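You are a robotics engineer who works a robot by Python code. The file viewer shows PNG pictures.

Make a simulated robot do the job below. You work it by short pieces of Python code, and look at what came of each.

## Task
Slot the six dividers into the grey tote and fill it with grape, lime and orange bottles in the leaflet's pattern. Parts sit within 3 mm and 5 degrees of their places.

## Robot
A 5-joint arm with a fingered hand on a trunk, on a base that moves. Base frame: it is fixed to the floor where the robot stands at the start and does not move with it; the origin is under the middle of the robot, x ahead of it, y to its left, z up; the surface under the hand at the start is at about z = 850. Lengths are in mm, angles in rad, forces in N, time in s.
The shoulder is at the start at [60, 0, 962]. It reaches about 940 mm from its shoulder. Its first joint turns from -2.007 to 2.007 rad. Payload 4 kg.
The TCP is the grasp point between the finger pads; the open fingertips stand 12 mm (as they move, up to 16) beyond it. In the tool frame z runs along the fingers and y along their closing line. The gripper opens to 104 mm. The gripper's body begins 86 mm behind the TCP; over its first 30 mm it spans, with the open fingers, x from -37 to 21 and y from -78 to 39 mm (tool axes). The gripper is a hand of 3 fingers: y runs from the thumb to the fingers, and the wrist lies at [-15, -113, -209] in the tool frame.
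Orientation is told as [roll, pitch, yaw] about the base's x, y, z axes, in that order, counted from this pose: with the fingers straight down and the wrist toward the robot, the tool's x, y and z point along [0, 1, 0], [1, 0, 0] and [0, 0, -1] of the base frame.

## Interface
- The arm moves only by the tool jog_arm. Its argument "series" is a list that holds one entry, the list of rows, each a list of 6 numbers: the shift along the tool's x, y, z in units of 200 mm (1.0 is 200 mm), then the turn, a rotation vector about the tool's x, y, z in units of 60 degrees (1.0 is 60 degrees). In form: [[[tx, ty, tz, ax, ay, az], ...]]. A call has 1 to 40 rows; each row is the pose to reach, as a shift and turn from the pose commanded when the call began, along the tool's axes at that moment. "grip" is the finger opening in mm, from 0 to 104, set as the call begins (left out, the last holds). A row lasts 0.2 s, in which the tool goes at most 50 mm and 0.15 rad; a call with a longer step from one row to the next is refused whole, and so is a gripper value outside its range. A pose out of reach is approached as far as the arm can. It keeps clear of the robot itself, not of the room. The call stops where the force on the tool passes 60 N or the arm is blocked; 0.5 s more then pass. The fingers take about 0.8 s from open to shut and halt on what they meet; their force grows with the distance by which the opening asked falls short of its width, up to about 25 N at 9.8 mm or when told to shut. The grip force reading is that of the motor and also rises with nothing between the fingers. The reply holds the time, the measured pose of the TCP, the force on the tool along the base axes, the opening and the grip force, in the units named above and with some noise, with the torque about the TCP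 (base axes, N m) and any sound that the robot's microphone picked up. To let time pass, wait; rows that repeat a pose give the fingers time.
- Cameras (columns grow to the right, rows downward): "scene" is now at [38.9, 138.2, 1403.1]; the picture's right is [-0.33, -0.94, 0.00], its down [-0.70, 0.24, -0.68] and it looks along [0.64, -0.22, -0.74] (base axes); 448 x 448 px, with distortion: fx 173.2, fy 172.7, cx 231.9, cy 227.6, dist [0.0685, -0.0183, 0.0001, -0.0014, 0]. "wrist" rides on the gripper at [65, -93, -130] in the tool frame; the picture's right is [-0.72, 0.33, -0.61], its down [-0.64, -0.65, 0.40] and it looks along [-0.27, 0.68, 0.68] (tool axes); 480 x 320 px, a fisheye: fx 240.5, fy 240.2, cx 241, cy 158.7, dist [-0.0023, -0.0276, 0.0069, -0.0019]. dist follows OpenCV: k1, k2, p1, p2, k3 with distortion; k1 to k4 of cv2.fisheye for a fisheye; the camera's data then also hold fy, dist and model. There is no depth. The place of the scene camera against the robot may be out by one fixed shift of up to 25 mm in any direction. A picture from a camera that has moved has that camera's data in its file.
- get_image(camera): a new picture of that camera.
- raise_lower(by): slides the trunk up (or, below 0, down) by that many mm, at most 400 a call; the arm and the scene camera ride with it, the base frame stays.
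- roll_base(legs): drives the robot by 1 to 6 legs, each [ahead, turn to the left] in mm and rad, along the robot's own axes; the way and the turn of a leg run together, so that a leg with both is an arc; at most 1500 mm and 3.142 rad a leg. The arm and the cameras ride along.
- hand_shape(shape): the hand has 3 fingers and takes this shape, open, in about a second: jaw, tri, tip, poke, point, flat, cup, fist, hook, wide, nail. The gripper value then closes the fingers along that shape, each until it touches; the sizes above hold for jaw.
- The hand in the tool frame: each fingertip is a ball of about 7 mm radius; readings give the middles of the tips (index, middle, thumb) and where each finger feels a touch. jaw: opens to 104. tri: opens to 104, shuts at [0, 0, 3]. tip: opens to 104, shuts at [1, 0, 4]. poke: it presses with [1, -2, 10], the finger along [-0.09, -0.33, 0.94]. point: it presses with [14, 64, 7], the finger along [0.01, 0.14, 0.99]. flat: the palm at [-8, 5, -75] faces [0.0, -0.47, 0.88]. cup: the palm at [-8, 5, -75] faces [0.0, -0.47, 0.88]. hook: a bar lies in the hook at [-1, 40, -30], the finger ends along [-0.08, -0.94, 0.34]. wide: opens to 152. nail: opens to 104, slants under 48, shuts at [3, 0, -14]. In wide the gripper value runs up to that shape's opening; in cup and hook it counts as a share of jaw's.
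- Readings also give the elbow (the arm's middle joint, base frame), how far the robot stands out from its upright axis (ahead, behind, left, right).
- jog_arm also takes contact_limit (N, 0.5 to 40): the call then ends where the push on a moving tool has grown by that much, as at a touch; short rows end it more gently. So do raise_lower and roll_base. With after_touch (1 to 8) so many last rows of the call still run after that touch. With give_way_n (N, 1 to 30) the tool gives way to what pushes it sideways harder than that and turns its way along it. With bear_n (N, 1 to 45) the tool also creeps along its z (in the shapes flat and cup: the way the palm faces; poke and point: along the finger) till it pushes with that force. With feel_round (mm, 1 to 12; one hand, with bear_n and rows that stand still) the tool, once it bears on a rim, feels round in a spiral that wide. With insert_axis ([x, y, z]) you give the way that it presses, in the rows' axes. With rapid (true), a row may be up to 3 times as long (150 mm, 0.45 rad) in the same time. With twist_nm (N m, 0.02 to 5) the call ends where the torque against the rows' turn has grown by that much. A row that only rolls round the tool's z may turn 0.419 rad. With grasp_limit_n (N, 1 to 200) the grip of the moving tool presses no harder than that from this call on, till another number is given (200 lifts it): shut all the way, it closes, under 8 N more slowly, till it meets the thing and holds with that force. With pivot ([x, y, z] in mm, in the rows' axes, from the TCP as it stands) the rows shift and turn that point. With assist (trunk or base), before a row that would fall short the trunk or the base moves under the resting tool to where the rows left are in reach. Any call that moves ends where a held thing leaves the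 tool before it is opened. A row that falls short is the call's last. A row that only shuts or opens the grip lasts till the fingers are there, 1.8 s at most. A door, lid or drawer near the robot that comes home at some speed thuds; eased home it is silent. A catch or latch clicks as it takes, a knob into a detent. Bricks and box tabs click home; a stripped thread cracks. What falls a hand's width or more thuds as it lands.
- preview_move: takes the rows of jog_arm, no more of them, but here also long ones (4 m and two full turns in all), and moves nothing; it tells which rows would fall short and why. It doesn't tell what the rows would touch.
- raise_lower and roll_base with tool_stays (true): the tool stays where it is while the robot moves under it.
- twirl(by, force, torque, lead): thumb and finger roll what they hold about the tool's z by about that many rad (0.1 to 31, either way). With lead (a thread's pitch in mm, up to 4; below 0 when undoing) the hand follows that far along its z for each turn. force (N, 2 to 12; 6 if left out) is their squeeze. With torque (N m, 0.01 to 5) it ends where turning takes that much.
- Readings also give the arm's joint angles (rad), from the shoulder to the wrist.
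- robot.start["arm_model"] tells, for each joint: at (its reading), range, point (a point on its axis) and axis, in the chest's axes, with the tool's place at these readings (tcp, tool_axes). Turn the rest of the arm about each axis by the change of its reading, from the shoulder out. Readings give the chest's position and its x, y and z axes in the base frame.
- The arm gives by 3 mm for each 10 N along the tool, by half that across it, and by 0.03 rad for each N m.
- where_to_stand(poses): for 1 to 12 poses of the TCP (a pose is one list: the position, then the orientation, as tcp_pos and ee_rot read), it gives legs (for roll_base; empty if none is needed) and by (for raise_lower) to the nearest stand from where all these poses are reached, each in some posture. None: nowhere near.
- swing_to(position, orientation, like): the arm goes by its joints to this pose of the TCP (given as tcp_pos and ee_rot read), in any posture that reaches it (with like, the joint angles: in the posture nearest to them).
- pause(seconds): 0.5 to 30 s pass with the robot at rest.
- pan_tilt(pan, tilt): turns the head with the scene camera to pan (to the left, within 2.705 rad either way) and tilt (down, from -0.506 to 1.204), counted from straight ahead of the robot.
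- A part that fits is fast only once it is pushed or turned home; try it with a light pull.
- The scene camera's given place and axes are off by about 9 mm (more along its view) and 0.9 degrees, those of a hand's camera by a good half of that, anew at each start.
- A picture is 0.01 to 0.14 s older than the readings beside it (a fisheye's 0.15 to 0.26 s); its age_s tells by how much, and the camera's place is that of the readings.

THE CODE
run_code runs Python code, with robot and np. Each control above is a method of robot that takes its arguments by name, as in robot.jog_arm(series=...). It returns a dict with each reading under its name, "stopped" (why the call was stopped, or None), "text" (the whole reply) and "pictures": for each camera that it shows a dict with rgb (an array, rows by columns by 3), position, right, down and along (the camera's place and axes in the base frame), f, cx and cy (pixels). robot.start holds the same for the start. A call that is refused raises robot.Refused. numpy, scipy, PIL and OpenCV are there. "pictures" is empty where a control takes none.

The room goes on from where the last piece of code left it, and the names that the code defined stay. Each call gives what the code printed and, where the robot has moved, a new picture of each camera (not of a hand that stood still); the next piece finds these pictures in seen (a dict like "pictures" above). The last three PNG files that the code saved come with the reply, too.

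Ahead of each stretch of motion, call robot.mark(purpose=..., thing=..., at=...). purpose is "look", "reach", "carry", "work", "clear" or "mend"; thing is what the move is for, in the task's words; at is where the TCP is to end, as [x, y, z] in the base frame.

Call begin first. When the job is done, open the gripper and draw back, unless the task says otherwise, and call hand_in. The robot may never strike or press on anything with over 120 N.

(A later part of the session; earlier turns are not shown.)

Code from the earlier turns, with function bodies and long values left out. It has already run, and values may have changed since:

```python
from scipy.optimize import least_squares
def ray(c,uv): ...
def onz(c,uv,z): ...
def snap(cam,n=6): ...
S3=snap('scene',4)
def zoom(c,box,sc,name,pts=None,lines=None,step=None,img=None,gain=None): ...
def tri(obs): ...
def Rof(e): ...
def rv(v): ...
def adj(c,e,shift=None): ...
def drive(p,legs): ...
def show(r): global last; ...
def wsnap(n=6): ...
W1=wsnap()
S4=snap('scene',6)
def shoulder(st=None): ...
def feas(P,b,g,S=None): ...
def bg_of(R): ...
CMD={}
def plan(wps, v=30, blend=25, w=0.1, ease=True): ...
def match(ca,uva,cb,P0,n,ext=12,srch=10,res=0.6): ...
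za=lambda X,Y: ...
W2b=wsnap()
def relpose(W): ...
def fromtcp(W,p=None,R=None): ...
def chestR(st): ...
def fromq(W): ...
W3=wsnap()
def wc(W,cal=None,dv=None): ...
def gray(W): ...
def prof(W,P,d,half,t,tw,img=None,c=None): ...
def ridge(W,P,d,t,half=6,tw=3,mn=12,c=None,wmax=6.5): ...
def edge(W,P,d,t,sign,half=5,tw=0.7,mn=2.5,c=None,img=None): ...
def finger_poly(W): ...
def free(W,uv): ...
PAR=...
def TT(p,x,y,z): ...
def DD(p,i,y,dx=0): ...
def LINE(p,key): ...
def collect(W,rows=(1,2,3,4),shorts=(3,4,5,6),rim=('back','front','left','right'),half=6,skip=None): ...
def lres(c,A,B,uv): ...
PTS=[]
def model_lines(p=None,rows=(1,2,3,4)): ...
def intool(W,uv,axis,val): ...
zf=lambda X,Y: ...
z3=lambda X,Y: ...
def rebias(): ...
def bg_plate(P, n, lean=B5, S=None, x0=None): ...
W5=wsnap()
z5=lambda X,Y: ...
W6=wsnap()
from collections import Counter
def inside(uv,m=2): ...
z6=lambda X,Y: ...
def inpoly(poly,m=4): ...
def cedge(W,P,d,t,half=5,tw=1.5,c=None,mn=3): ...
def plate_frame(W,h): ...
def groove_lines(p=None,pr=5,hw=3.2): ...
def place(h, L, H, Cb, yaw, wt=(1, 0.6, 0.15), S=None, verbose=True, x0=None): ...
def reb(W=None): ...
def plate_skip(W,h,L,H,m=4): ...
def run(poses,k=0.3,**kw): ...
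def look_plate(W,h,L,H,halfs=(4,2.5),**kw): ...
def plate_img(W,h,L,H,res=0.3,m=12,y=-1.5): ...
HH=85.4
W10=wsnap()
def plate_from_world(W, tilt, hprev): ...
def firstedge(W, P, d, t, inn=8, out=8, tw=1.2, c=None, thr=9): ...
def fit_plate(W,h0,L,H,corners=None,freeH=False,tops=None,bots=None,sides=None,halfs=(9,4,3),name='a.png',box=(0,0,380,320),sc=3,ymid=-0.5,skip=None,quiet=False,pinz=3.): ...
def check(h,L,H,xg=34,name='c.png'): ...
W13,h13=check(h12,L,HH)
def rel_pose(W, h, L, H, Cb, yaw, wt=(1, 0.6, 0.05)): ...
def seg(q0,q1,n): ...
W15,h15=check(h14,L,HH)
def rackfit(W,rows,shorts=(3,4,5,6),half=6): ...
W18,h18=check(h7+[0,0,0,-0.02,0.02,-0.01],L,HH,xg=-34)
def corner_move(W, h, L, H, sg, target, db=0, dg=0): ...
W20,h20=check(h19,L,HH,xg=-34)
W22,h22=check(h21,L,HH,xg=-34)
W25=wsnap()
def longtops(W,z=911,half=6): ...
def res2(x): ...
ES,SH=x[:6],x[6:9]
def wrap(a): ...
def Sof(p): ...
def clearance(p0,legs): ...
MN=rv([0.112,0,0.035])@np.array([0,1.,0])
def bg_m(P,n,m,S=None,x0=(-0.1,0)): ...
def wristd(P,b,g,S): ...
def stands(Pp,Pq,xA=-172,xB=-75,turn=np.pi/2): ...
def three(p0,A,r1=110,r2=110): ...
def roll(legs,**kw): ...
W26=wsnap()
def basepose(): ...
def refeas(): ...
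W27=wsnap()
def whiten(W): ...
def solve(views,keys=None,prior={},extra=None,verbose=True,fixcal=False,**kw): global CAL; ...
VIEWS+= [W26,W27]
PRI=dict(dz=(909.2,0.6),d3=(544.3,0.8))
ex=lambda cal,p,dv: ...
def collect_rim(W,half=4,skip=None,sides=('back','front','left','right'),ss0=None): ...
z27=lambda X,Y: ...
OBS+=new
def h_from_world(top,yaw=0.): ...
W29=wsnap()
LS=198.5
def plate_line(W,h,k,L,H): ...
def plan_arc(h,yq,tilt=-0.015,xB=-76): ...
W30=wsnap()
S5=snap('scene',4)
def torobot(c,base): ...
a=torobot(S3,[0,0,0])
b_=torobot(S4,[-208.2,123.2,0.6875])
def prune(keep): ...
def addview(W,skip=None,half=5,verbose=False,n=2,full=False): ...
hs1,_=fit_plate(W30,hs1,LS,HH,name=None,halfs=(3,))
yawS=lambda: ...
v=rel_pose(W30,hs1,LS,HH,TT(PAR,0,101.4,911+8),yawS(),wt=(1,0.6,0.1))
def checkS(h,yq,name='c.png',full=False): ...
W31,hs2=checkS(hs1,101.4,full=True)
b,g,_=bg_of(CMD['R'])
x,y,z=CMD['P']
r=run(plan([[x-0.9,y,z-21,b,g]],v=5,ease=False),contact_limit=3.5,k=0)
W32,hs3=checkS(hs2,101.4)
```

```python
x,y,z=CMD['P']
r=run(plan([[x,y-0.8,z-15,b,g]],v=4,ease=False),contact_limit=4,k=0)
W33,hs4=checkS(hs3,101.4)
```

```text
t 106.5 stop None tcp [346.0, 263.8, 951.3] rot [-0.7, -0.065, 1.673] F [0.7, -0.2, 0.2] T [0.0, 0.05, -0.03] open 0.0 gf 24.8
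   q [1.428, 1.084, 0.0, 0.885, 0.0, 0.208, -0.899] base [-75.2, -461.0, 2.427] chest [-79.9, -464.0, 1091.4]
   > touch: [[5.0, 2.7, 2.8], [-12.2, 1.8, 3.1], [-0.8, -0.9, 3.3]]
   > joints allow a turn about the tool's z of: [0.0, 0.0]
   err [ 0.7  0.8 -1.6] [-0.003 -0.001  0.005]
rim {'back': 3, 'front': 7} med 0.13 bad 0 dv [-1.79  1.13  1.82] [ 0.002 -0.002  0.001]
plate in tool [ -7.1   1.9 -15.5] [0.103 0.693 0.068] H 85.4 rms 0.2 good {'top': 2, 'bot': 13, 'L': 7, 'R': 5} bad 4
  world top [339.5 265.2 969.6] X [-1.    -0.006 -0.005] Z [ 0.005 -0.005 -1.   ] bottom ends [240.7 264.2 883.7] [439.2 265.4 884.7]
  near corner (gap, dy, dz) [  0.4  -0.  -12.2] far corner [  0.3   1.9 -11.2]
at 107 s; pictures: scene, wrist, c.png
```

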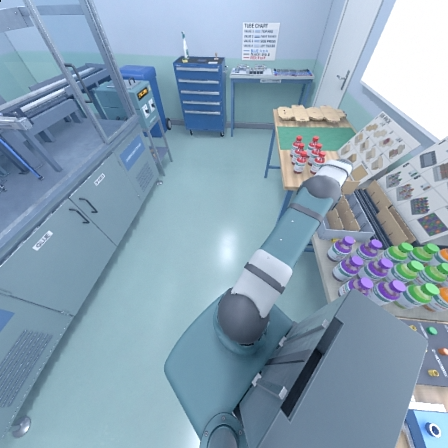

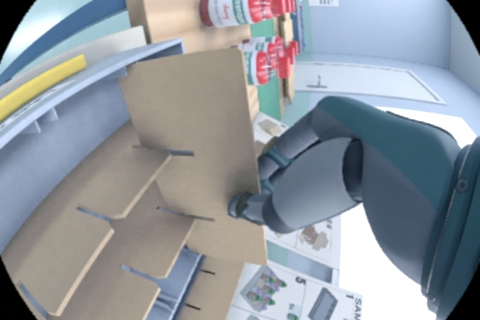

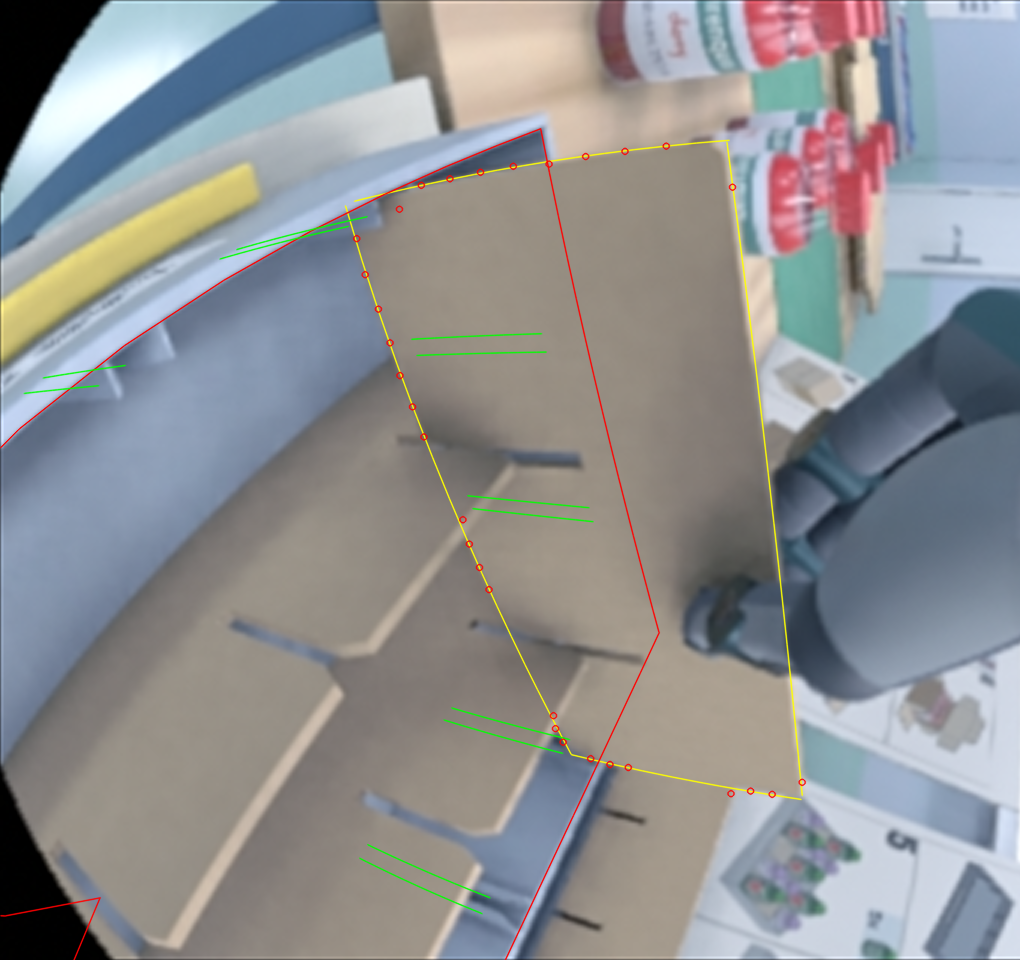

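```python
x,y,z=CMD['P']
r=run(plan([[x,y-0.6,z-20,b,g,5],[x,y-0.6,z-52,b,g,5],[x,y-0.6,z-64,b,g,2.5]],blend=2,ease=False),contact_limit=5,k=0)
W34=wsnap()
zoom(wc(W34),(0,0,340,320),3,'c.png',lines=model_lines(rows=()))
```

```text
t 110.2 stop stopped in row 16: the force on the tool changed by as much as was asked; the commanded pose now lies on the row's line, as far along as the tool got tcp [344.9, 264.4, 895.5] rot [-0.702, -0.07, 1.671] F [-0.1, -0.3, 1.3] T [0.02, -0.03, -0.05] open 0.0 gf 25.4
   q [1.428, 1.169, 0.0, 0.887, 0.0, 0.117, -0.899] base [-75.2, -461.0, 2.427] chest [-80.0, -464.3, 1091.3]
   > touch: [[4.4, 2.6, 3.8], [-11.8, 2.6, 3.4], [-1.3, -1.1, 2.6]]
   > joints allow a turn about the tool's z of: [0.0, 0.0]
   > stopped in row 16: the force on the tool changed by as much as was asked; the commanded pose now lies on the row's line, as far along as the tool got
   err [-0.4  2.   0. ] [ 0.002 -0.002  0.003]
at 110 s; pictures: scene, wrist, c.png
```

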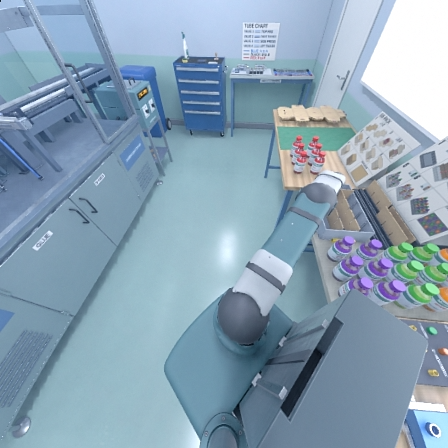

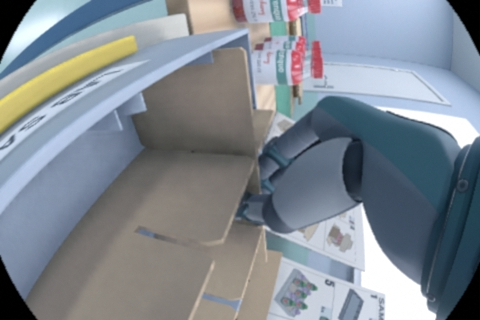

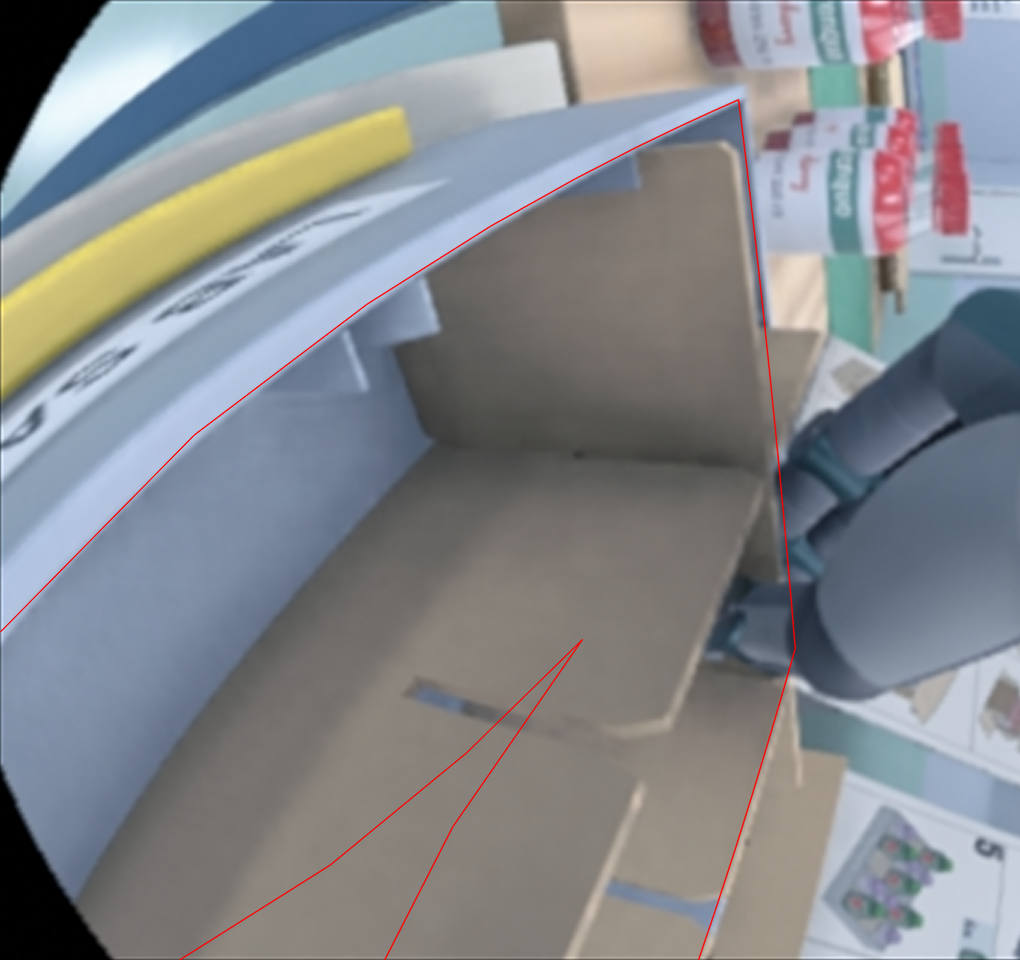

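```python
def arc_to(p0,xy,fwd=True):
    d=np.array(xy)-p0[:2];ch=np.arctan2(d[1],d[0]) if fwd else np.arctan2(-d[1],-d[0]);th=2*wrap(ch-p0[2]);s=np.hypot(*d)*(th/2)/np.sin(th/2)
    return [[float(s if fwd else -s),float(th)]]
def release_up(z=1000,grip=12.5):
    P=CMD['P'].copy();b,g,_=bg_of(CMD['R'])
    return run(seg([*P,b,g],[*P,b,g],2)+plan([[P[0],P[1],930,b,g,10],[P[0],P[1],z,b,g,25]],blend=5),grip=grip,k=0.4)
robot.mark(purpose="clear",thing="first short divider",at=[345,263,1000])
r=release_up()
W35=wsnap();addview(W35);zoom(wc(W35),(0,0,340,320),3,'a.png',lines=model_lines(rows=()))
p0=basepose();lg=arc_to(p0,[-172,679]);print(lg,drive(p0,lg),clearance(p0,lg))
robot.mark(purpose="reach",thing="second short divider",at=[575,264,899])
r=roll(lg)
refeas();b,g=bg_m([574,264.5,905],[1,-0.003,0],MN,None,(-0.3,-0.9));print(b,g,wristd(np.array([574,264.5,905.]),b,g,shoulder()))
```

```text
t 113.2 stop None tcp [344.1, 263.3, 1001.5] rot [-0.705, -0.067, 1.672] F [-0.6, 0.1, 0.3] T [0.01, -0.02, 0.0] open 13.9 gf 0.0
   q [1.426, 1.018, 0.0, 0.873, 0.0, 0.283, -0.899] base [-75.2, -461.0, 2.427] chest [-80.0, -464.1, 1091.4]
   > joints allow a turn about the tool's z of: [0.0, 0.0]
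   err [-1.2  0.9  1.5] [-0.001 -0.006  0.004]
rim {'back': 7, 'front': 6, 'left': 15} med 0.11 bad 0 dv [-0.48 -1.32 -3.17] [-0.003  0.004 -0.001]
[[1268.6391595641949, -1.540942463448208]] [-172.     679.       0.881] (58, 277)
t 120.0 stop None tcp [570.1, 271.2, 999.0] rot [-0.701, -0.069, 0.125] F [-0.7, 0.7, -0.2] T [0.01, -0.01, 0.02] open 13.9 gf 0.0
   q [1.428, 1.021, 0.0, 0.869, 0.0, 0.284, -0.899] base [-167.7, 680.0, 0.873] chest [-168.1, 677.6, 1091.0]
   > cut short: leg 1
   base [-168.1    677.6      0.873] cmd-meas [-0.001  0.001 -0.004]
   off-plane -0.0026
-0.29537963080848234 -0.8592385139626957 (np.float64(670.3195737223546), np.float64(-0.5580162894647883))
at 120 s; pictures: scene, wrist, a.png
```

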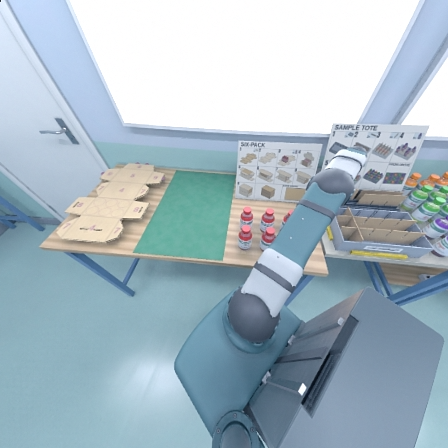

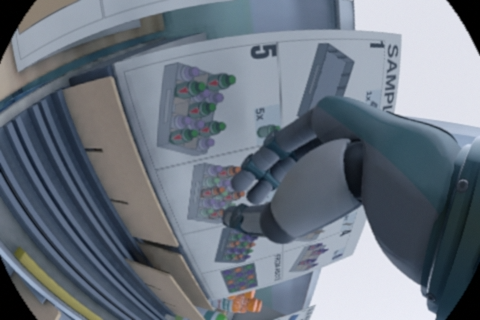

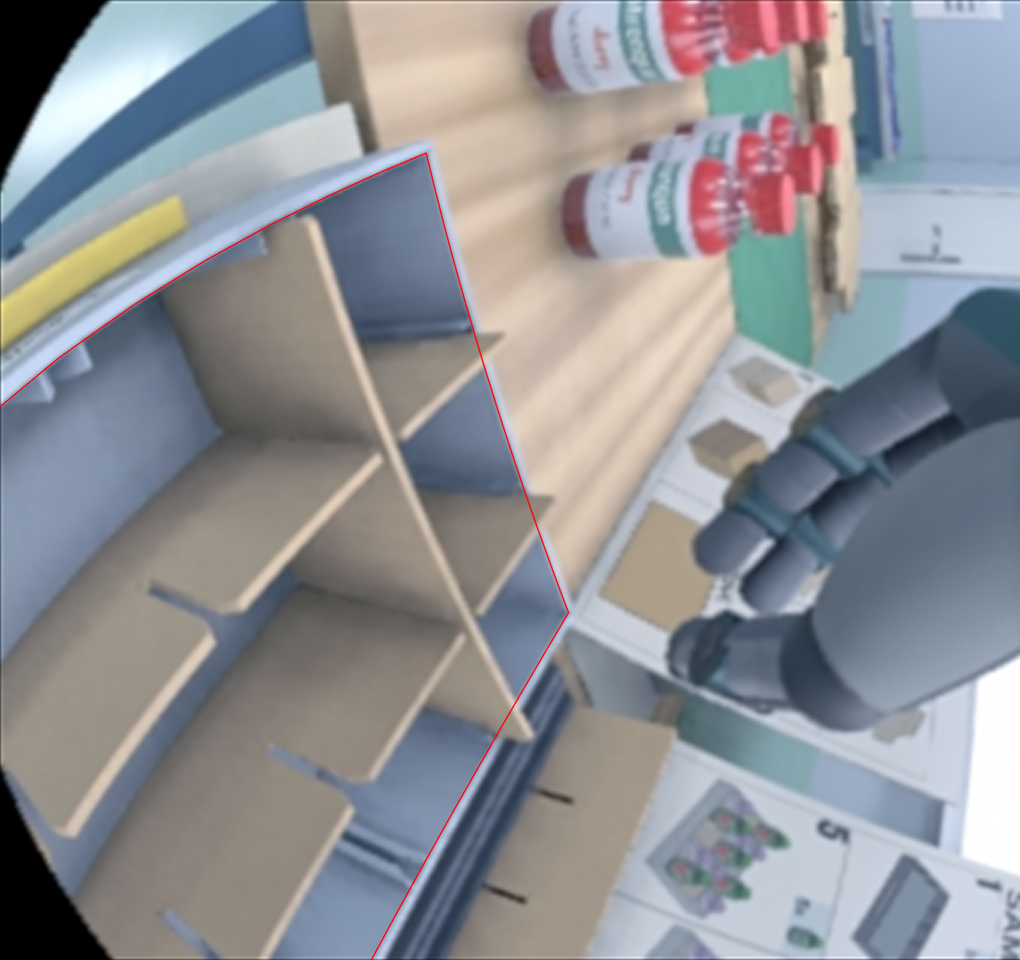

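```python
W36=wsnap()
def realign():
    # put the commanded pose back into the arm's plane, from the measured pose
    b,g,az=bg_of(Rof(last['ee_rot']));Rf,azf=feas(last['tcp_pos'],b,g);print('   measured off-plane',round(az-azf,4))
realign()
r=run(plan([[572,264.5,938,b,g]],v=18),grip=12.5,k=0.4)
W37=wsnap()
def pickview(W,row,n,rows=None):
    c=wc(W);new=[]
    for half in(5,2.5):
        c=wc(W);new=[]
        for s in (160,150,140,130,120,80,67,55,14,0,-14,-55,-67,-80,-120,-135,-150):
            m=edge(W,TT(PAR,PAR['TW']/2,s,PAR['tz']),[1,0,0],[0,1,0],+1,half=half,tw=1.5,c=c,mn=5)
            if m and np.hypot(*(m[0]-[241,159]))<250:new.append((W,('back',),m[0],0.35))
        OBS[:]=[o for o in OBS if o[0] is not W]+new
        if len(new)>2:solve([W],keys=[],fixcal=True,verbose=False)
    print('rim pts',len(new),'dv',W.get('dv',np.zeros(6)).round(3))
    c=wc(W);Q=[];pts=[o[2] for o in new]
    for o in(-85,-60,-35,-10,15,40,65,85):
        y=PAR['dy%d'%n]+o;m=ridge(W,DD(PAR,row,y),[1,0,0],[0,1,0],half=7,tw=3,c=c,mn=8)
        if m and free(W,m[0]):Q.append(onz(c,m[0],PAR['dz'])[0][:2]);pts.append(m[0])
    Q=np.array(Q);print('top',Q.round(1).tolist())
    tcp=W['tcp']+W.get('dv',np.zeros(6))[:3];print('true tcp',tcp.round(1),'cmd',CMD['P'].round(1))
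    zoom(c,(0,0,340,320),3,'c.png',pts=pts,lines=model_lines(rows=(row,)))
    return Q
Q=pickview(W37,4,4)
for uv in [(173,78),(176,150),(205,108)]:
    pass
z36=lambda u,v:np.array([u,v],float)
for uv in [(210,115),(180,110),(187,68)]:
    m,s_,_=match(wc(W36),uv,wc(W37),[617,0,910],[-0.89,0,0.45],ext=10,srch=12)
    if m is not None:print(round(float(s_),2),tri([(wc(W36),uv),(wc(W37),m)]))
```

```text
measured off-plane 0.0013
t 121.4 stop None tcp [572.4, 264.0, 939.3] rot [-0.661, -0.064, 0.092] F [-0.8, 0.7, 0.0] T [0.02, -0.04, 0.01] open 13.9 gf 0.1
   q [1.433, 1.138, 0.0, 0.803, 0.0, 0.262, -0.862] base [-167.7, 680.0, 0.873] chest [-168.1, 677.7, 1091.0]
   > joints allow a turn about the tool's z of: [0.0, 0.0]
   err [ 0.4 -0.5  1.3] [-0.001  0.003 -0.   ]
rim pts 0 dv [0. 0. 0. 0. 0. 0.]
top []
true tcp [572.4 264.  939.3] cmd [572.2 264.3 938.5]
0.94 (array([631.69 , 308.124, 958.679]), [[-0.0, -0.1], [0.0, 0.1]])
0.92 (array([617.824, 319.845, 937.925]), [[-0.0, -0.2], [0.0, 0.3]])
0.98 (array([623.964, 354.857, 949.744]), [[-0.0, -0.2], [0.0, 0.2]])
at 121 s; pictures: scene, wrist, c.png
```

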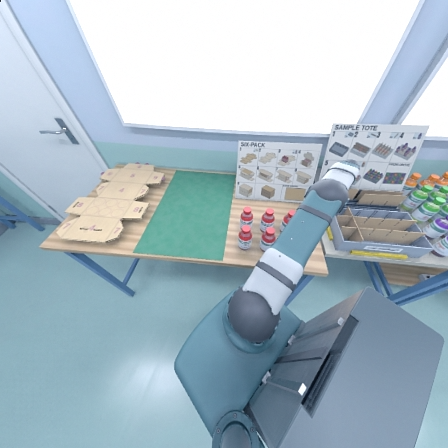

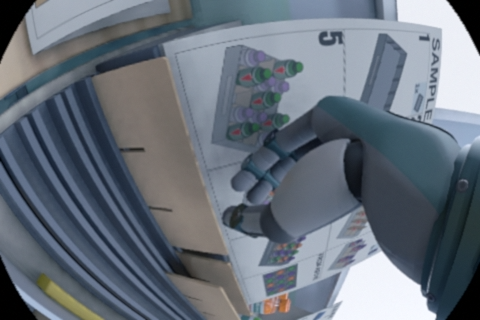

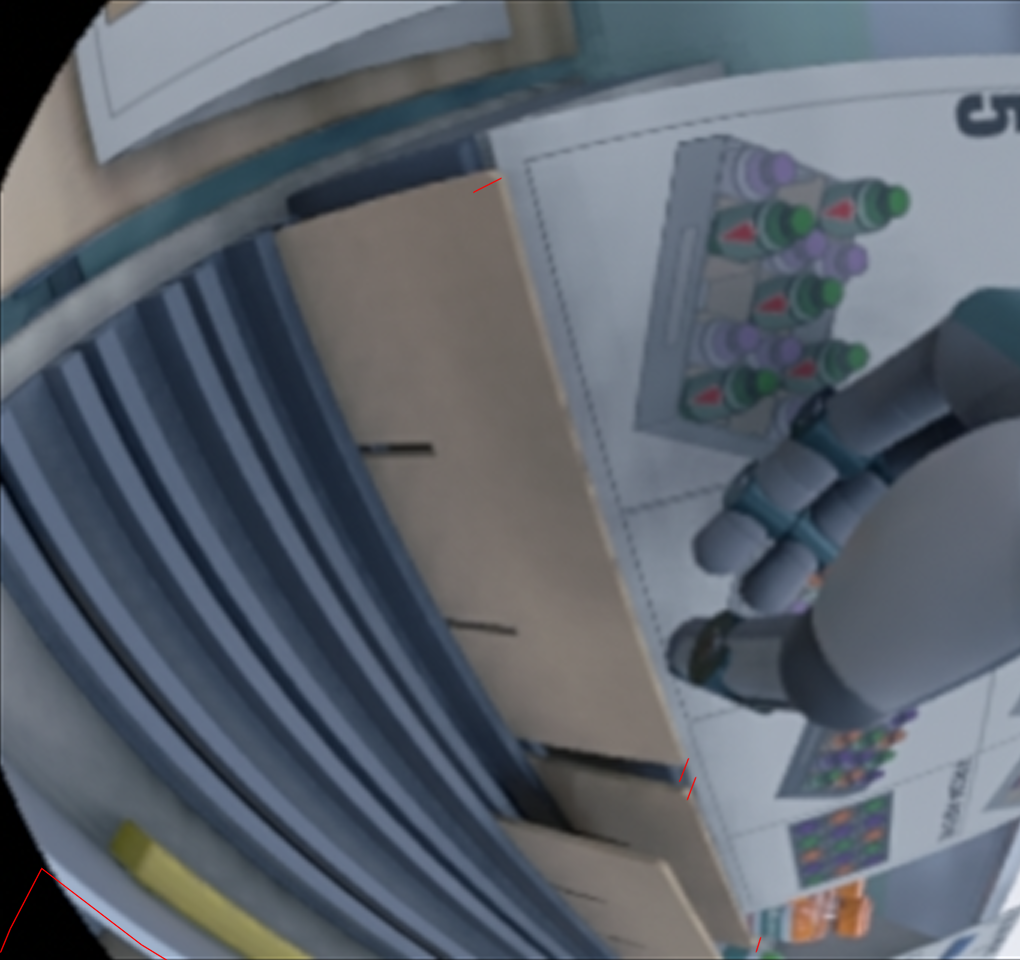

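```python
LP=[]
for ob in PTS:
    o=[(wc(W),uv) for W,uv in ob if any(W is V for V in VIEWS)]
    LP.append(tri(o)[0])
LP=np.array(LP);pf=np.polyfit(LP[:,2],LP[:,0],1);print(LP.round(0).tolist(),pf,'x at 910:',np.polyval(pf,910))
def chroma(W):
    if 'ch' not in W:W['ch']=W['f32'][...,0]-W['f32'][...,2]
    return W['ch']
def topline(W,row,n):
    c=wc(W);Q=[];pts=[]
    for o in(-88,-70,-50,-30,-10,10,30,50,70,88):
        y=PAR['dy%d'%n]+o;m=edge(W,DD(PAR,row,y,2),[1,0,0],[0,1,0],-1,half=9,tw=3,c=c,mn=1.5,img=chroma(W))
        if m and free(W,m[0]):Q.append(onz(c,m[0],PAR['dz'])[0][:2]-[1.5,0]);pts.append(m[0])
    print('top',np.round(Q,1).tolist());return np.array(Q),pts
Q,pts=topline(W37,4,4);Q,_=topline(W36,4,4);Q,_=topline(W27,4,4)
zoom(wc(W37),(120,40,280,290),4,'c.png',pts=pts,lines=model_lines(rows=(4,)))
```

```text
[[659.0, 262.0, 1001.0], [641.0, 240.0, 971.0], [641.0, 206.0, 971.0], [656.0, 196.0, 997.0], [659.0, 175.0, 1003.0], [636.0, 293.0, 962.0], [604.0, 263.0, 901.0], [607.0, 287.0, 912.0], [610.0, 186.0, 917.0], [626.0, 249.0, 944.0]] [ 0.56 97.14] x at 910: 607.0612658632998
top [[577.7, 179.5], [578.1, 197.5], [578.6, 237.5], [579.0, 257.5], [579.4, 277.5], [579.4, 297.5], [580.0, 317.5], [580.4, 337.5], [580.6, 355.5]]
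top [[578.7, 179.5], [578.7, 197.5], [578.9, 217.5], [578.7, 237.5], [578.9, 257.5], [579.0, 277.5], [579.0, 297.5], [579.1, 317.5], [579.2, 337.5], [579.3, 355.5]]
top [[575.5, 257.5], [575.7, 277.5], [575.7, 297.5], [575.8, 317.5], [576.0, 337.5], [575.8, 355.5]]
at 121 s; pictures: c.png
```

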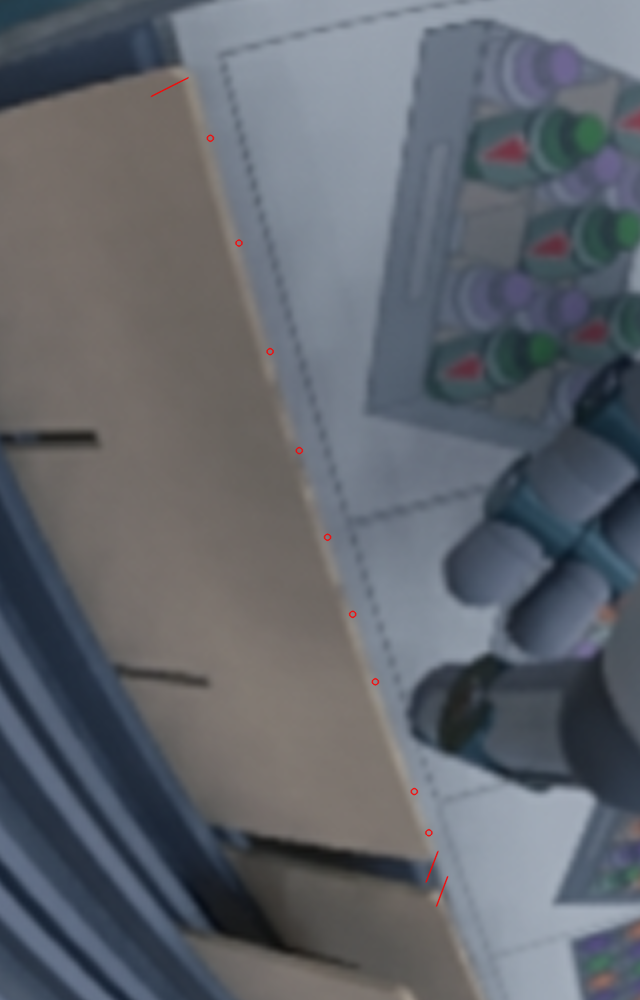

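```python
b,g,_=bg_of(CMD['R'])
r=run(plan([[575.5,264.5,924,b,g,7],[575.5,264.5,911.5,b,g,5],[570,264.5,908,b,g,3.5],[569.5,264.5,898.5,b,g,3.5]],blend=2,ease=False),contact_limit=4,k=0);print(r['fingertips'])
if r['tcp_pos'][2]<901:
    r=run(seg([*CMD['P'],b,g],[573.5,264.5,898.5,b,g],3),grip=0,k=0);print(r['fingertips'])
```

```text
t 124.0 stop None tcp [569.5, 265.0, 899.9] rot [-0.666, -0.066, 0.093] F [-1.1, -0.4, 1.2] T [0.0, -0.07, -0.01] open 13.9 gf 0.1
   q [1.435, 1.187, 0.0, 0.826, 0.0, 0.187, -0.864] base [-167.7, 680.0, 0.873] chest [-168.3, 677.7, 1091.0]
   > touch: [-, [-9.5, 50.7, -26.8], -]
   > joints allow a turn about the tool's z of: [0.0, 0.0]
   err [0.  0.5 1.4] [-0.005 -0.001  0.002]
[[6.3, 13.1, 4.9], [-11.7, 13.7, 2.5], [0.5, -14.3, 3.2]]
t 125.0 stop None tcp [572.5, 265.7, 902.0] rot [-0.665, -0.066, 0.097] F [0.4, -0.7, 0.6] T [0.02, -0.03, -0.01] open 0.5 gf 24.6
   q [1.431, 1.201, 0.0, 0.794, 0.0, 0.204, -0.862] base [-167.7, 680.0, 0.873] chest [-168.1, 677.6, 1091.0]
   > touch: [[7.5, 1.4, 2.9], [-11.3, 1.5, 2.4], [-0.4, -2.1, 3.1]]
   > joints allow a turn about the tool's z of: [0.0, 0.0]
   err [-1.   1.2  3.5] [-0.004 -0.001  0.003]
[[7.1, 5.9, 3.8], [-11.5, 5.9, 2.8], [0.3, -6.9, 1.5]]
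at 125 s; pictures: scene, wrist
```

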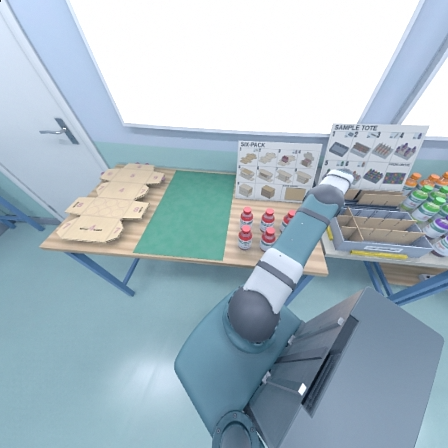

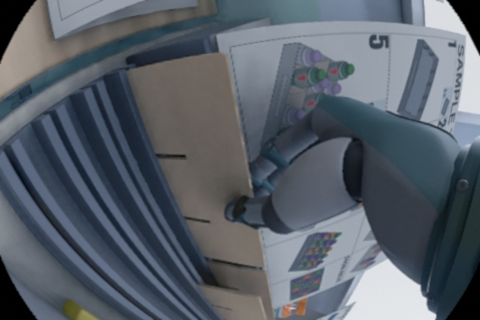

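```python
hs0=h_from_world([last['tcp_pos'][0]+0.3,268.4,914]);print(hs0)
robot.mark(purpose="carry",thing="second short divider",at=[343,196,897])
x,y,z=CMD['P']
r=run(plan([[x,y,925,b,g,10],[x,y,1012,b,g,22]],blend=5),k=0.3)
W38=wsnap();print(r['fingertips'])
hs,_=fit_plate(W38,hs0,LS,HH,name='c.png',halfs=(7,4,3),box=(0,0,340,320))
for uv in [(210,115),(180,110),(187,68)]:
    m,s_,_=match(wc(W36),uv,wc(W38),[607,0,910],[-0.87,0,0.49],ext=8,srch=8)
lg,B=plan_arc(hs,33.8,tilt=-0.008)
```

```text
[ -5.274   1.35  -11.034   0.096   0.661   0.071]
t 127.2 stop None tcp [572.2, 265.5, 1013.5] rot [-0.665, -0.066, 0.097] F [0.1, -0.1, 0.5] T [0.02, -0.01, 0.01] open 0.0 gf 24.9
   q [1.431, 1.058, 0.0, 0.744, 0.0, 0.398, -0.864] base [-167.7, 680.0, 0.873] chest [-168.2, 677.7, 1091.0]
   > touch: [[5.8, 1.2, 4.2], [-10.1, 1.0, 2.5], [0.3, -2.1, 3.2]]
   > joints allow a turn about the tool's z of: [0.0, 0.0]
   err [-1.3  1.   1.5] [-0.004 -0.001  0.003]
[[4.9, 5.1, 4.0], [-9.9, 5.7, 3.7], [0.0, -6.1, 1.7]]
plate in tool [-3.5  2.1 -9.9] [0.115 0.628 0.071] H 85.4 rms 0.27 good {'bot': 19, 'L': 10, 'R': 10} bad 3
  world top [ 573.3  269.  1023.5] X [ 0.007  0.999 -0.033] Z [-0.016 -0.033 -0.999] bottom ends [572.6 365.4 934.9] [571.2 167.  941.5]
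arc [-1416.406     1.539] B [ -76.   -599.63    2.41] tcp [342.234 195.314 991.173  -0.298  -0.828] wrist,az [718.434   1.039] clear (116, 273)
at 127 s; pictures: scene, wrist, c.png
```

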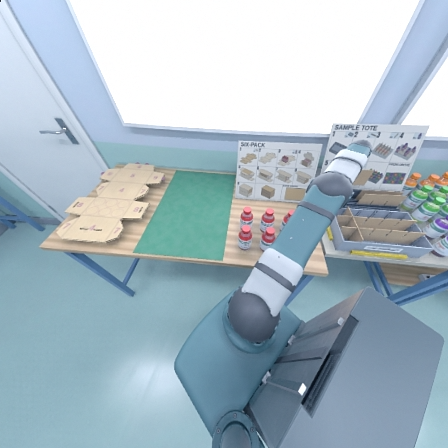

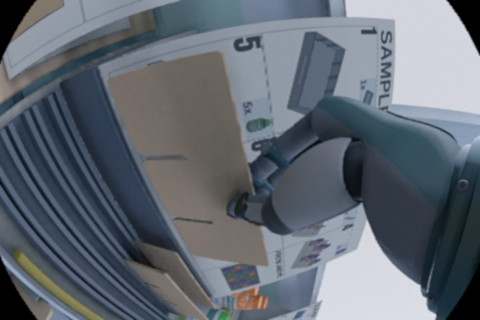

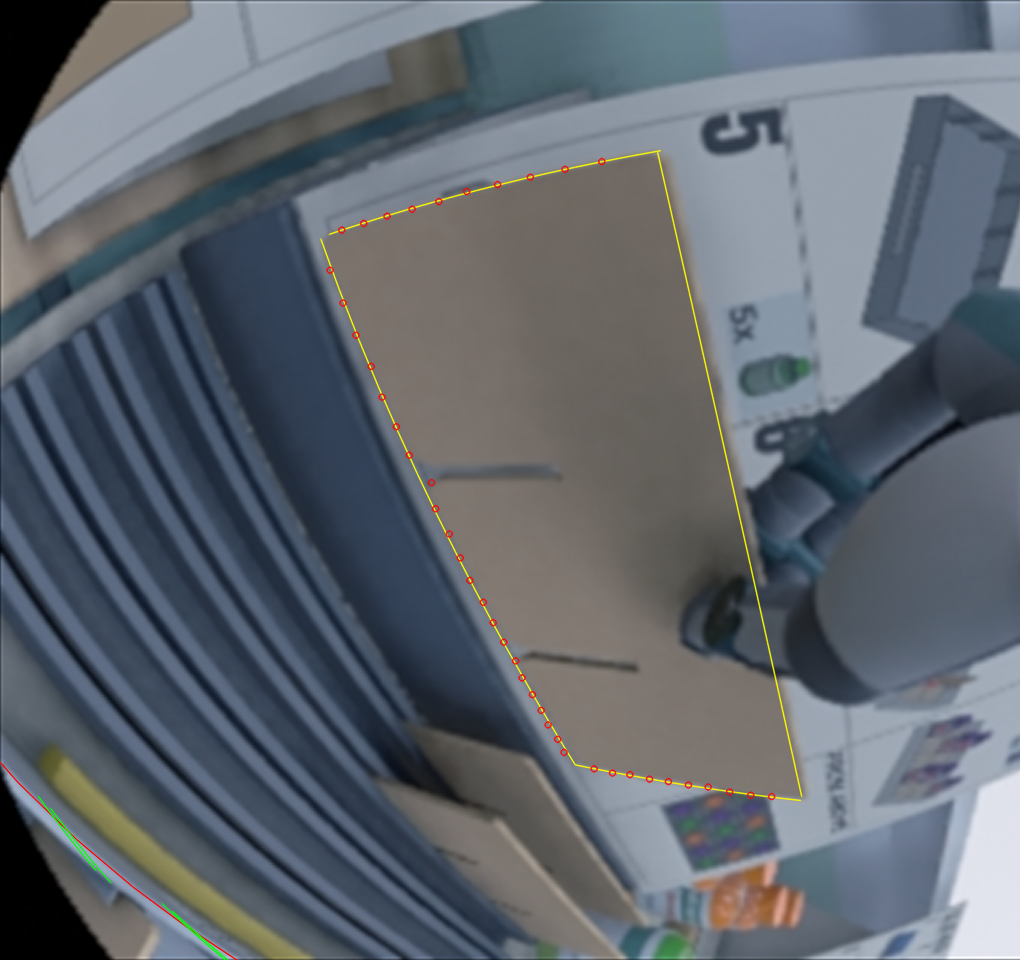

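```python
def fit_short(W,h0,name='c.png',halfs=(7,4,3),quiet=False,zmax=None):
    L,H=LS,HH;c=wc(W);gray(W);h=np.array(h0,float);hs_=h.copy()
    for it,half in enumerate(halfs):
        O,R=plate_frame(W,h);X,Y,Z=R.T;ob=[];F=O-1.5*Y
        for x in np.r_[np.linspace(-L/2+8,-45,6),np.linspace(8,L/2-8,10)]:
            m=firstedge(W,F+X*x,-Z,X,inn=half+3,out=half+2,c=c)
            if m is not None and free(W,m[0]):ob.append(('topf',m[0]))
        for x in np.r_[np.linspace(-L/2+7,-43,7),np.linspace(-24,24,6),np.linspace(43,L/2-7,7)]:
            m=firstedge(W,F+X*x+Z*H,Z,X,inn=half*1.5+3,out=half*1.5+2,c=c)
            if m is not None and free(W,m[0]):ob.append(('bot',m[0]))
        for k,sg in(('L',1),('R',-1)):
            for z in np.linspace(8,(zmax or H)-8,10):
                m=firstedge(W,F+X*sg*L/2+Z*z,X*sg,Z,inn=half+4,out=half+2,c=c)
                if m is not None and free(W,m[0]):ob.append((k,m[0]))
        ks=[k for k,_ in ob];RY=ray(c,np.array([u for _,u in ob]))
        def f(v,det=False,cs=4):
            N={}
            for k in set(ks):
                A,B=plate_line(W,v,k,L,H);n=np.cross(A-c['position'],B-c['position']);N[k]=n/np.linalg.norm(n)
            e=240*(RY*np.array([N[k] for k in ks])).sum(1)
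            if det:return e
            e=e/0.35;pin=rv(v[3:6])[:,1]@(np.array([0,-0.3,3.])-v[:3])
            return np.r_[np.sign(e)*np.sqrt(cs*np.log1p(e*e/cs)),pin/0.8,(v[:3]-hs_[:3])/4,(v[3:6]-hs_[3:6])/0.1]
        for cs in((400,30,4) if it==0 else(4,)):h=least_squares(lambda v:f(v,cs=cs),h,x_scale=[1,1,1,.01,.01,.01]).x
    e=f(h,True);O,R=plate_frame(W,h)
    if not quiet:
        print('plate in tool',h[:3].round(1),h[3:].round(4),'rms',np.sqrt(np.median(e**2)).round(2),'good',dict(Counter(k for k,ee in zip(ks,e) if abs(ee)<0.8)),'bad',int((np.abs(e)>=0.8).sum()))
        print('  world top',O.round(1),'X',R[:,0].round(4),'Z',R[:,2].round(4))
    if name:zoom(c,(0,0,340,320),3,name,pts=[u for _,u in ob],lines=[(*plate_line(W,h,k,L,H),(255,255,0)) for k in('topf','bot','L','R')]+model_lines(rows=())[:1]+model_lines(rows=())[2:4]+groove_lines()[4:])
    return h
print('first one:');fit_short(W29,hs1,name=None);fit_short(W32,hs3,name=None)
hs=fit_short(W38,hs)
for t,xb in((-0.02,-76),(-0.03,-70),(-0.04,-70)):lg,B=plan_arc(hs,33.8,tilt=t,xB=xb)
```

```text
first one:
plate in tool [ -6.5   2.3 -15.3] [0.113 0.691 0.066] rms 0.15 good {'topf': 7, 'bot': 20, 'L': 9, 'R': 10} bad 2
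  world top [ 544.5  269.7 1027.5] X [-0.001  1.     0.   ] Z [-0.019  0.    -1.   ]
plate in tool [ -7.    1.8 -15.4] [0.102 0.691 0.062] rms 0.13 good {'topf': 7, 'bot': 17, 'L': 9, 'R': 7} bad 3
  world top [339.7 265.8 983.1] X [-1.    -0.009 -0.004] Z [ 0.004 -0.007 -1.   ]
plate in tool [ -4.5   2.4 -11.3] [0.13  0.631 0.061] rms 0.36 good {'topf': 7, 'bot': 16, 'L': 10, 'R': 9} bad 7
  world top [ 573.5  269.1 1025.3] X [ 0.002  1.    -0.031] Z [-0.034 -0.031 -0.999]
arc [-1401.241     1.541] B [ -76.   -585.61    2.41] tcp [341.462 195.418 989.409  -0.321  -0.831] wrist,az [702.125   1.031] clear (114, 273)
arc [-1380.286     1.553] B [ -70.   -564.12    2.43] tcp [340.726 195.42  989.423  -0.326  -0.842] wrist,az [680.123   1.025] clear (96, 273)
arc [-1368.047     1.554] B [ -70.   -552.8     2.43] tcp [339.991 195.423 989.43   -0.331  -0.852] wrist,az [669.28   1.02] clear (90, 273)
at 127 s; pictures: c.png
```

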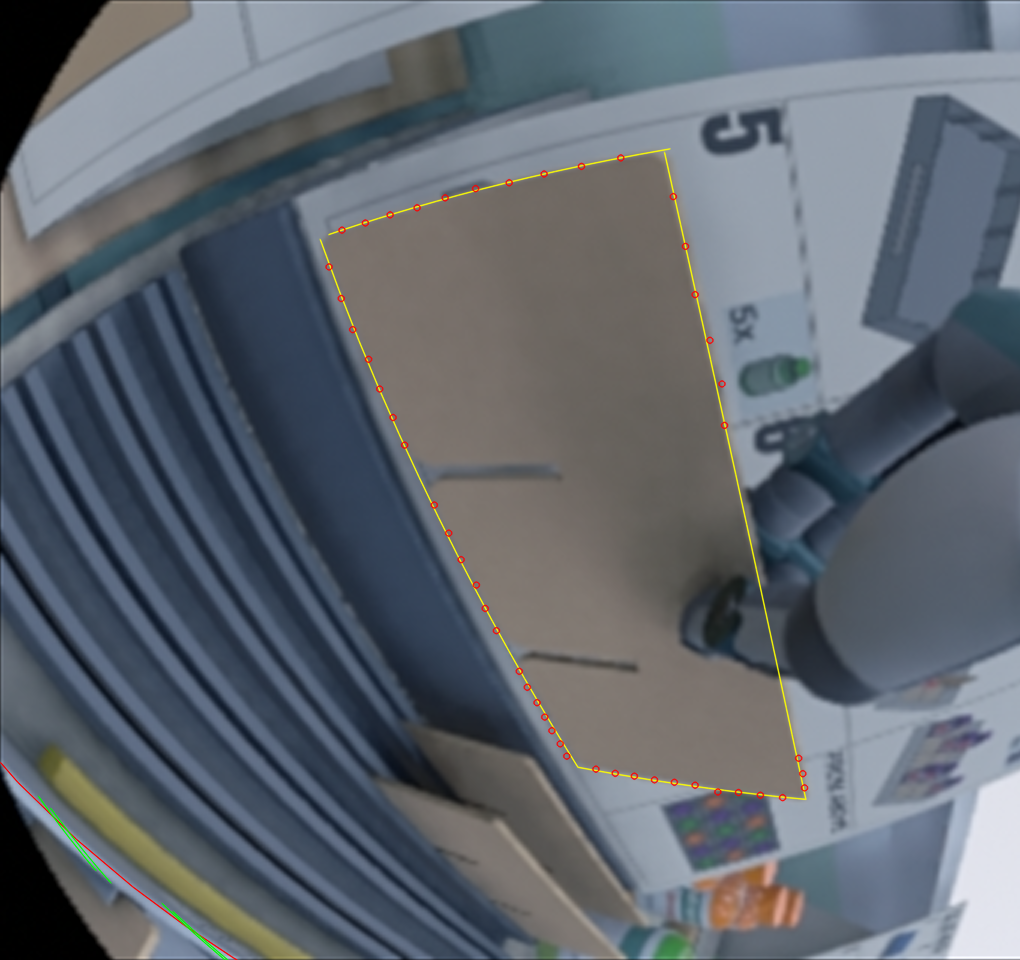

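```python
lg,B=plan_arc(hs,33.8,tilt=-0.012,xB=-48)
lg[0][0]*=0.995;lg[0][1]*=1.005
r=roll(lg);print('wanted',B)
W39=wsnap();print(r['fingertips'])
hs1=fit_short(W39,hs,name=None,quiet=True);addview(W39,plate_skip(W39,hs1,LS,HH),half=6);hs1=fit_short(W39,hs1,halfs=(3,))
realign();refeas()
v=rel_pose(W39,hs1,LS,HH,TT(PAR,0,33.8,911+8),yawS(),wt=(1,0.6,0.1));print(wristd(v[:3],v[3],v[4],shoulder()))
```

```text
arc [-1372.844     1.591] B [ -48.   -549.07    2.46] tcp [342.05  195.416 989.393  -0.316  -0.823] wrist,az [660.538   1.036] clear (69, 253)
t 133.8 stop None tcp [349.1, 225.3, 1013.1] rot [-0.664, -0.065, 1.706] F [0.1, 0.5, -0.6] T [0.02, 0.01, 0.02] open 0.0 gf 24.9
   q [1.431, 1.061, 0.0, 0.74, 0.0, 0.4, -0.862] base [-33.7, -533.1, 2.483] chest [-35.7, -531.4, 1092.6]
   > touch: [[7.3, 0.3, 2.6], [-11.4, 2.3, 3.2], [0.4, -1.8, 2.4]]
   > cut short: leg 1
   base [ -35.7   -531.4      2.483] cmd-meas [ 0.001  0.003 -0.002]
wanted [ -48.    -549.065    2.464]
[[6.9, 4.8, 3.9], [-11.0, 6.8, 1.8], [0.0, -6.1, 1.7]]
rim {'back': 6, 'front': 8, 'left': 1} med 0.2 bad 0 dv [-0.42 -0.68 -0.11] [-0.     0.002 -0.002]
plate in tool [ -5.1   2.1 -11.9] [ 0.164  0.684 -0.052] rms 0.14 good {'topf': 5, 'bot': 18, 'L': 9, 'R': 8} bad 5
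  world top [ 345.2  225.4 1025.6] X [-0.992 -0.128  0.024] Z [-0.01  -0.105 -0.994]
   measured off-plane 0.001
   off-plane 0.0012
cmd [354.2 197.7 989.8] [-0.319 -0.676] from [ 349.8  226.2 1012. ] [-0.295 -0.861] yaw err -0.0019 lean 0.0016 tilt 0.1347
(np.float64(649.4792141265849), np.float64(1.0200050472196769))
at 134 s; pictures: scene, wrist, c.png
```

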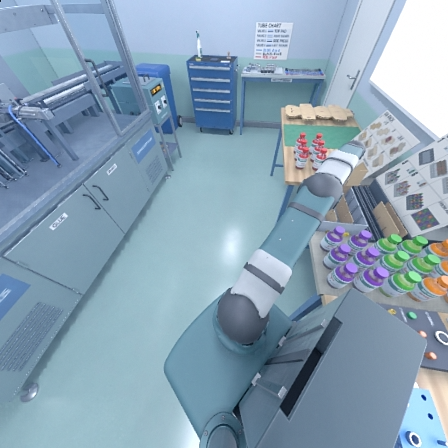

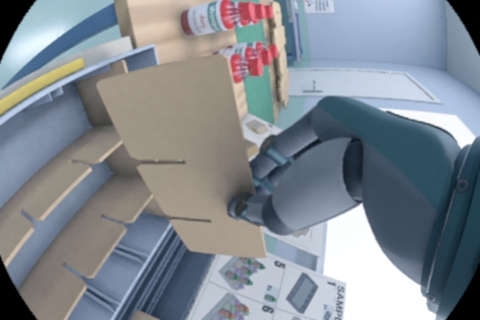

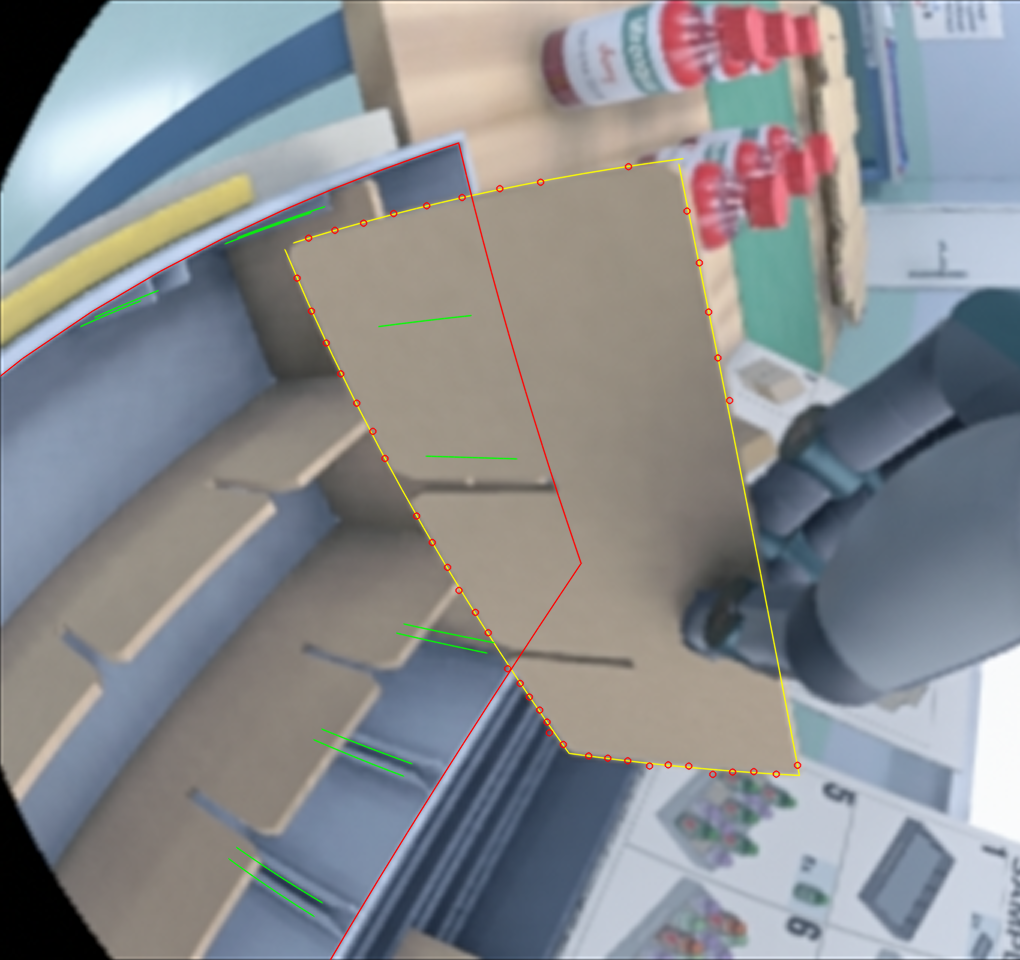

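```python
hh=hs1
for i in range(2):
    show(robot.pause(seconds=0.6));print(last['fingertips'])
    Wt=wsnap(3);Wt['dv']=W39['dv'];hh=fit_short(Wt,hh,name='c.png')
```

```text
t 134.4 stop None tcp [348.9, 225.5, 1013.0] rot [-0.663, -0.064, 1.703] F [-0.5, -0.3, -0.1] T [0.02, 0.02, 0.0] open 0.0 gf 25.1
   q [1.431, 1.061, 0.0, 0.74, 0.0, 0.4, -0.862] base [-33.7, -533.1, 2.483] chest [-36.1, -531.1, 1092.6]
   > mean force: [-0.16, 0.0, -0.2]
   > touch: [[6.0, 0.8, 2.8], [-11.4, 2.4, 2.3], [-0.5, -3.0, 2.8]]
[[6.9, 4.8, 3.9], [-11.0, 6.8, 1.8], [0.0, -6.1, 1.7]]
plate in tool [ -4.6   2.1 -11.4] [ 0.148  0.662 -0.03 ] rms 0.16 good {'topf': 6, 'bot': 19, 'L': 9, 'R': 9} bad 3
  world top [ 344.9  225.7 1024.8] X [-0.994 -0.11   0.002] Z [ 0.007 -0.083 -0.997]
t 135.1 stop None tcp [348.8, 225.6, 1013.0] rot [-0.661, -0.065, 1.704] F [0.6, -0.8, -0.1] T [0.02, 0.0, -0.04] open 0.0 gf 25.0
   q [1.431, 1.061, 0.0, 0.74, 0.0, 0.4, -0.862] base [-33.8, -533.0, 2.484] chest [-36.0, -531.1, 1092.6]
   > mean force: [0.19, -0.04, -0.44]
   > touch: [[6.0, 0.7, 2.7], [-11.1, 2.5, 3.4], [-0.6, -1.7, 3.3]]
[[6.9, 4.8, 3.9], [-11.0, 6.8, 1.8], [0.0, -6.1, 1.7]]
plate in tool [ -4.6   2.1 -11.4] [ 0.149  0.662 -0.03 ] rms 0.14 good {'topf': 6, 'bot': 19, 'L': 9, 'R': 10} bad 2
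  world top [ 344.9  225.8 1024.8] X [-0.994 -0.111  0.004] Z [ 0.005 -0.083 -0.997]
at 135 s; pictures: scene, wrist, c.png
```

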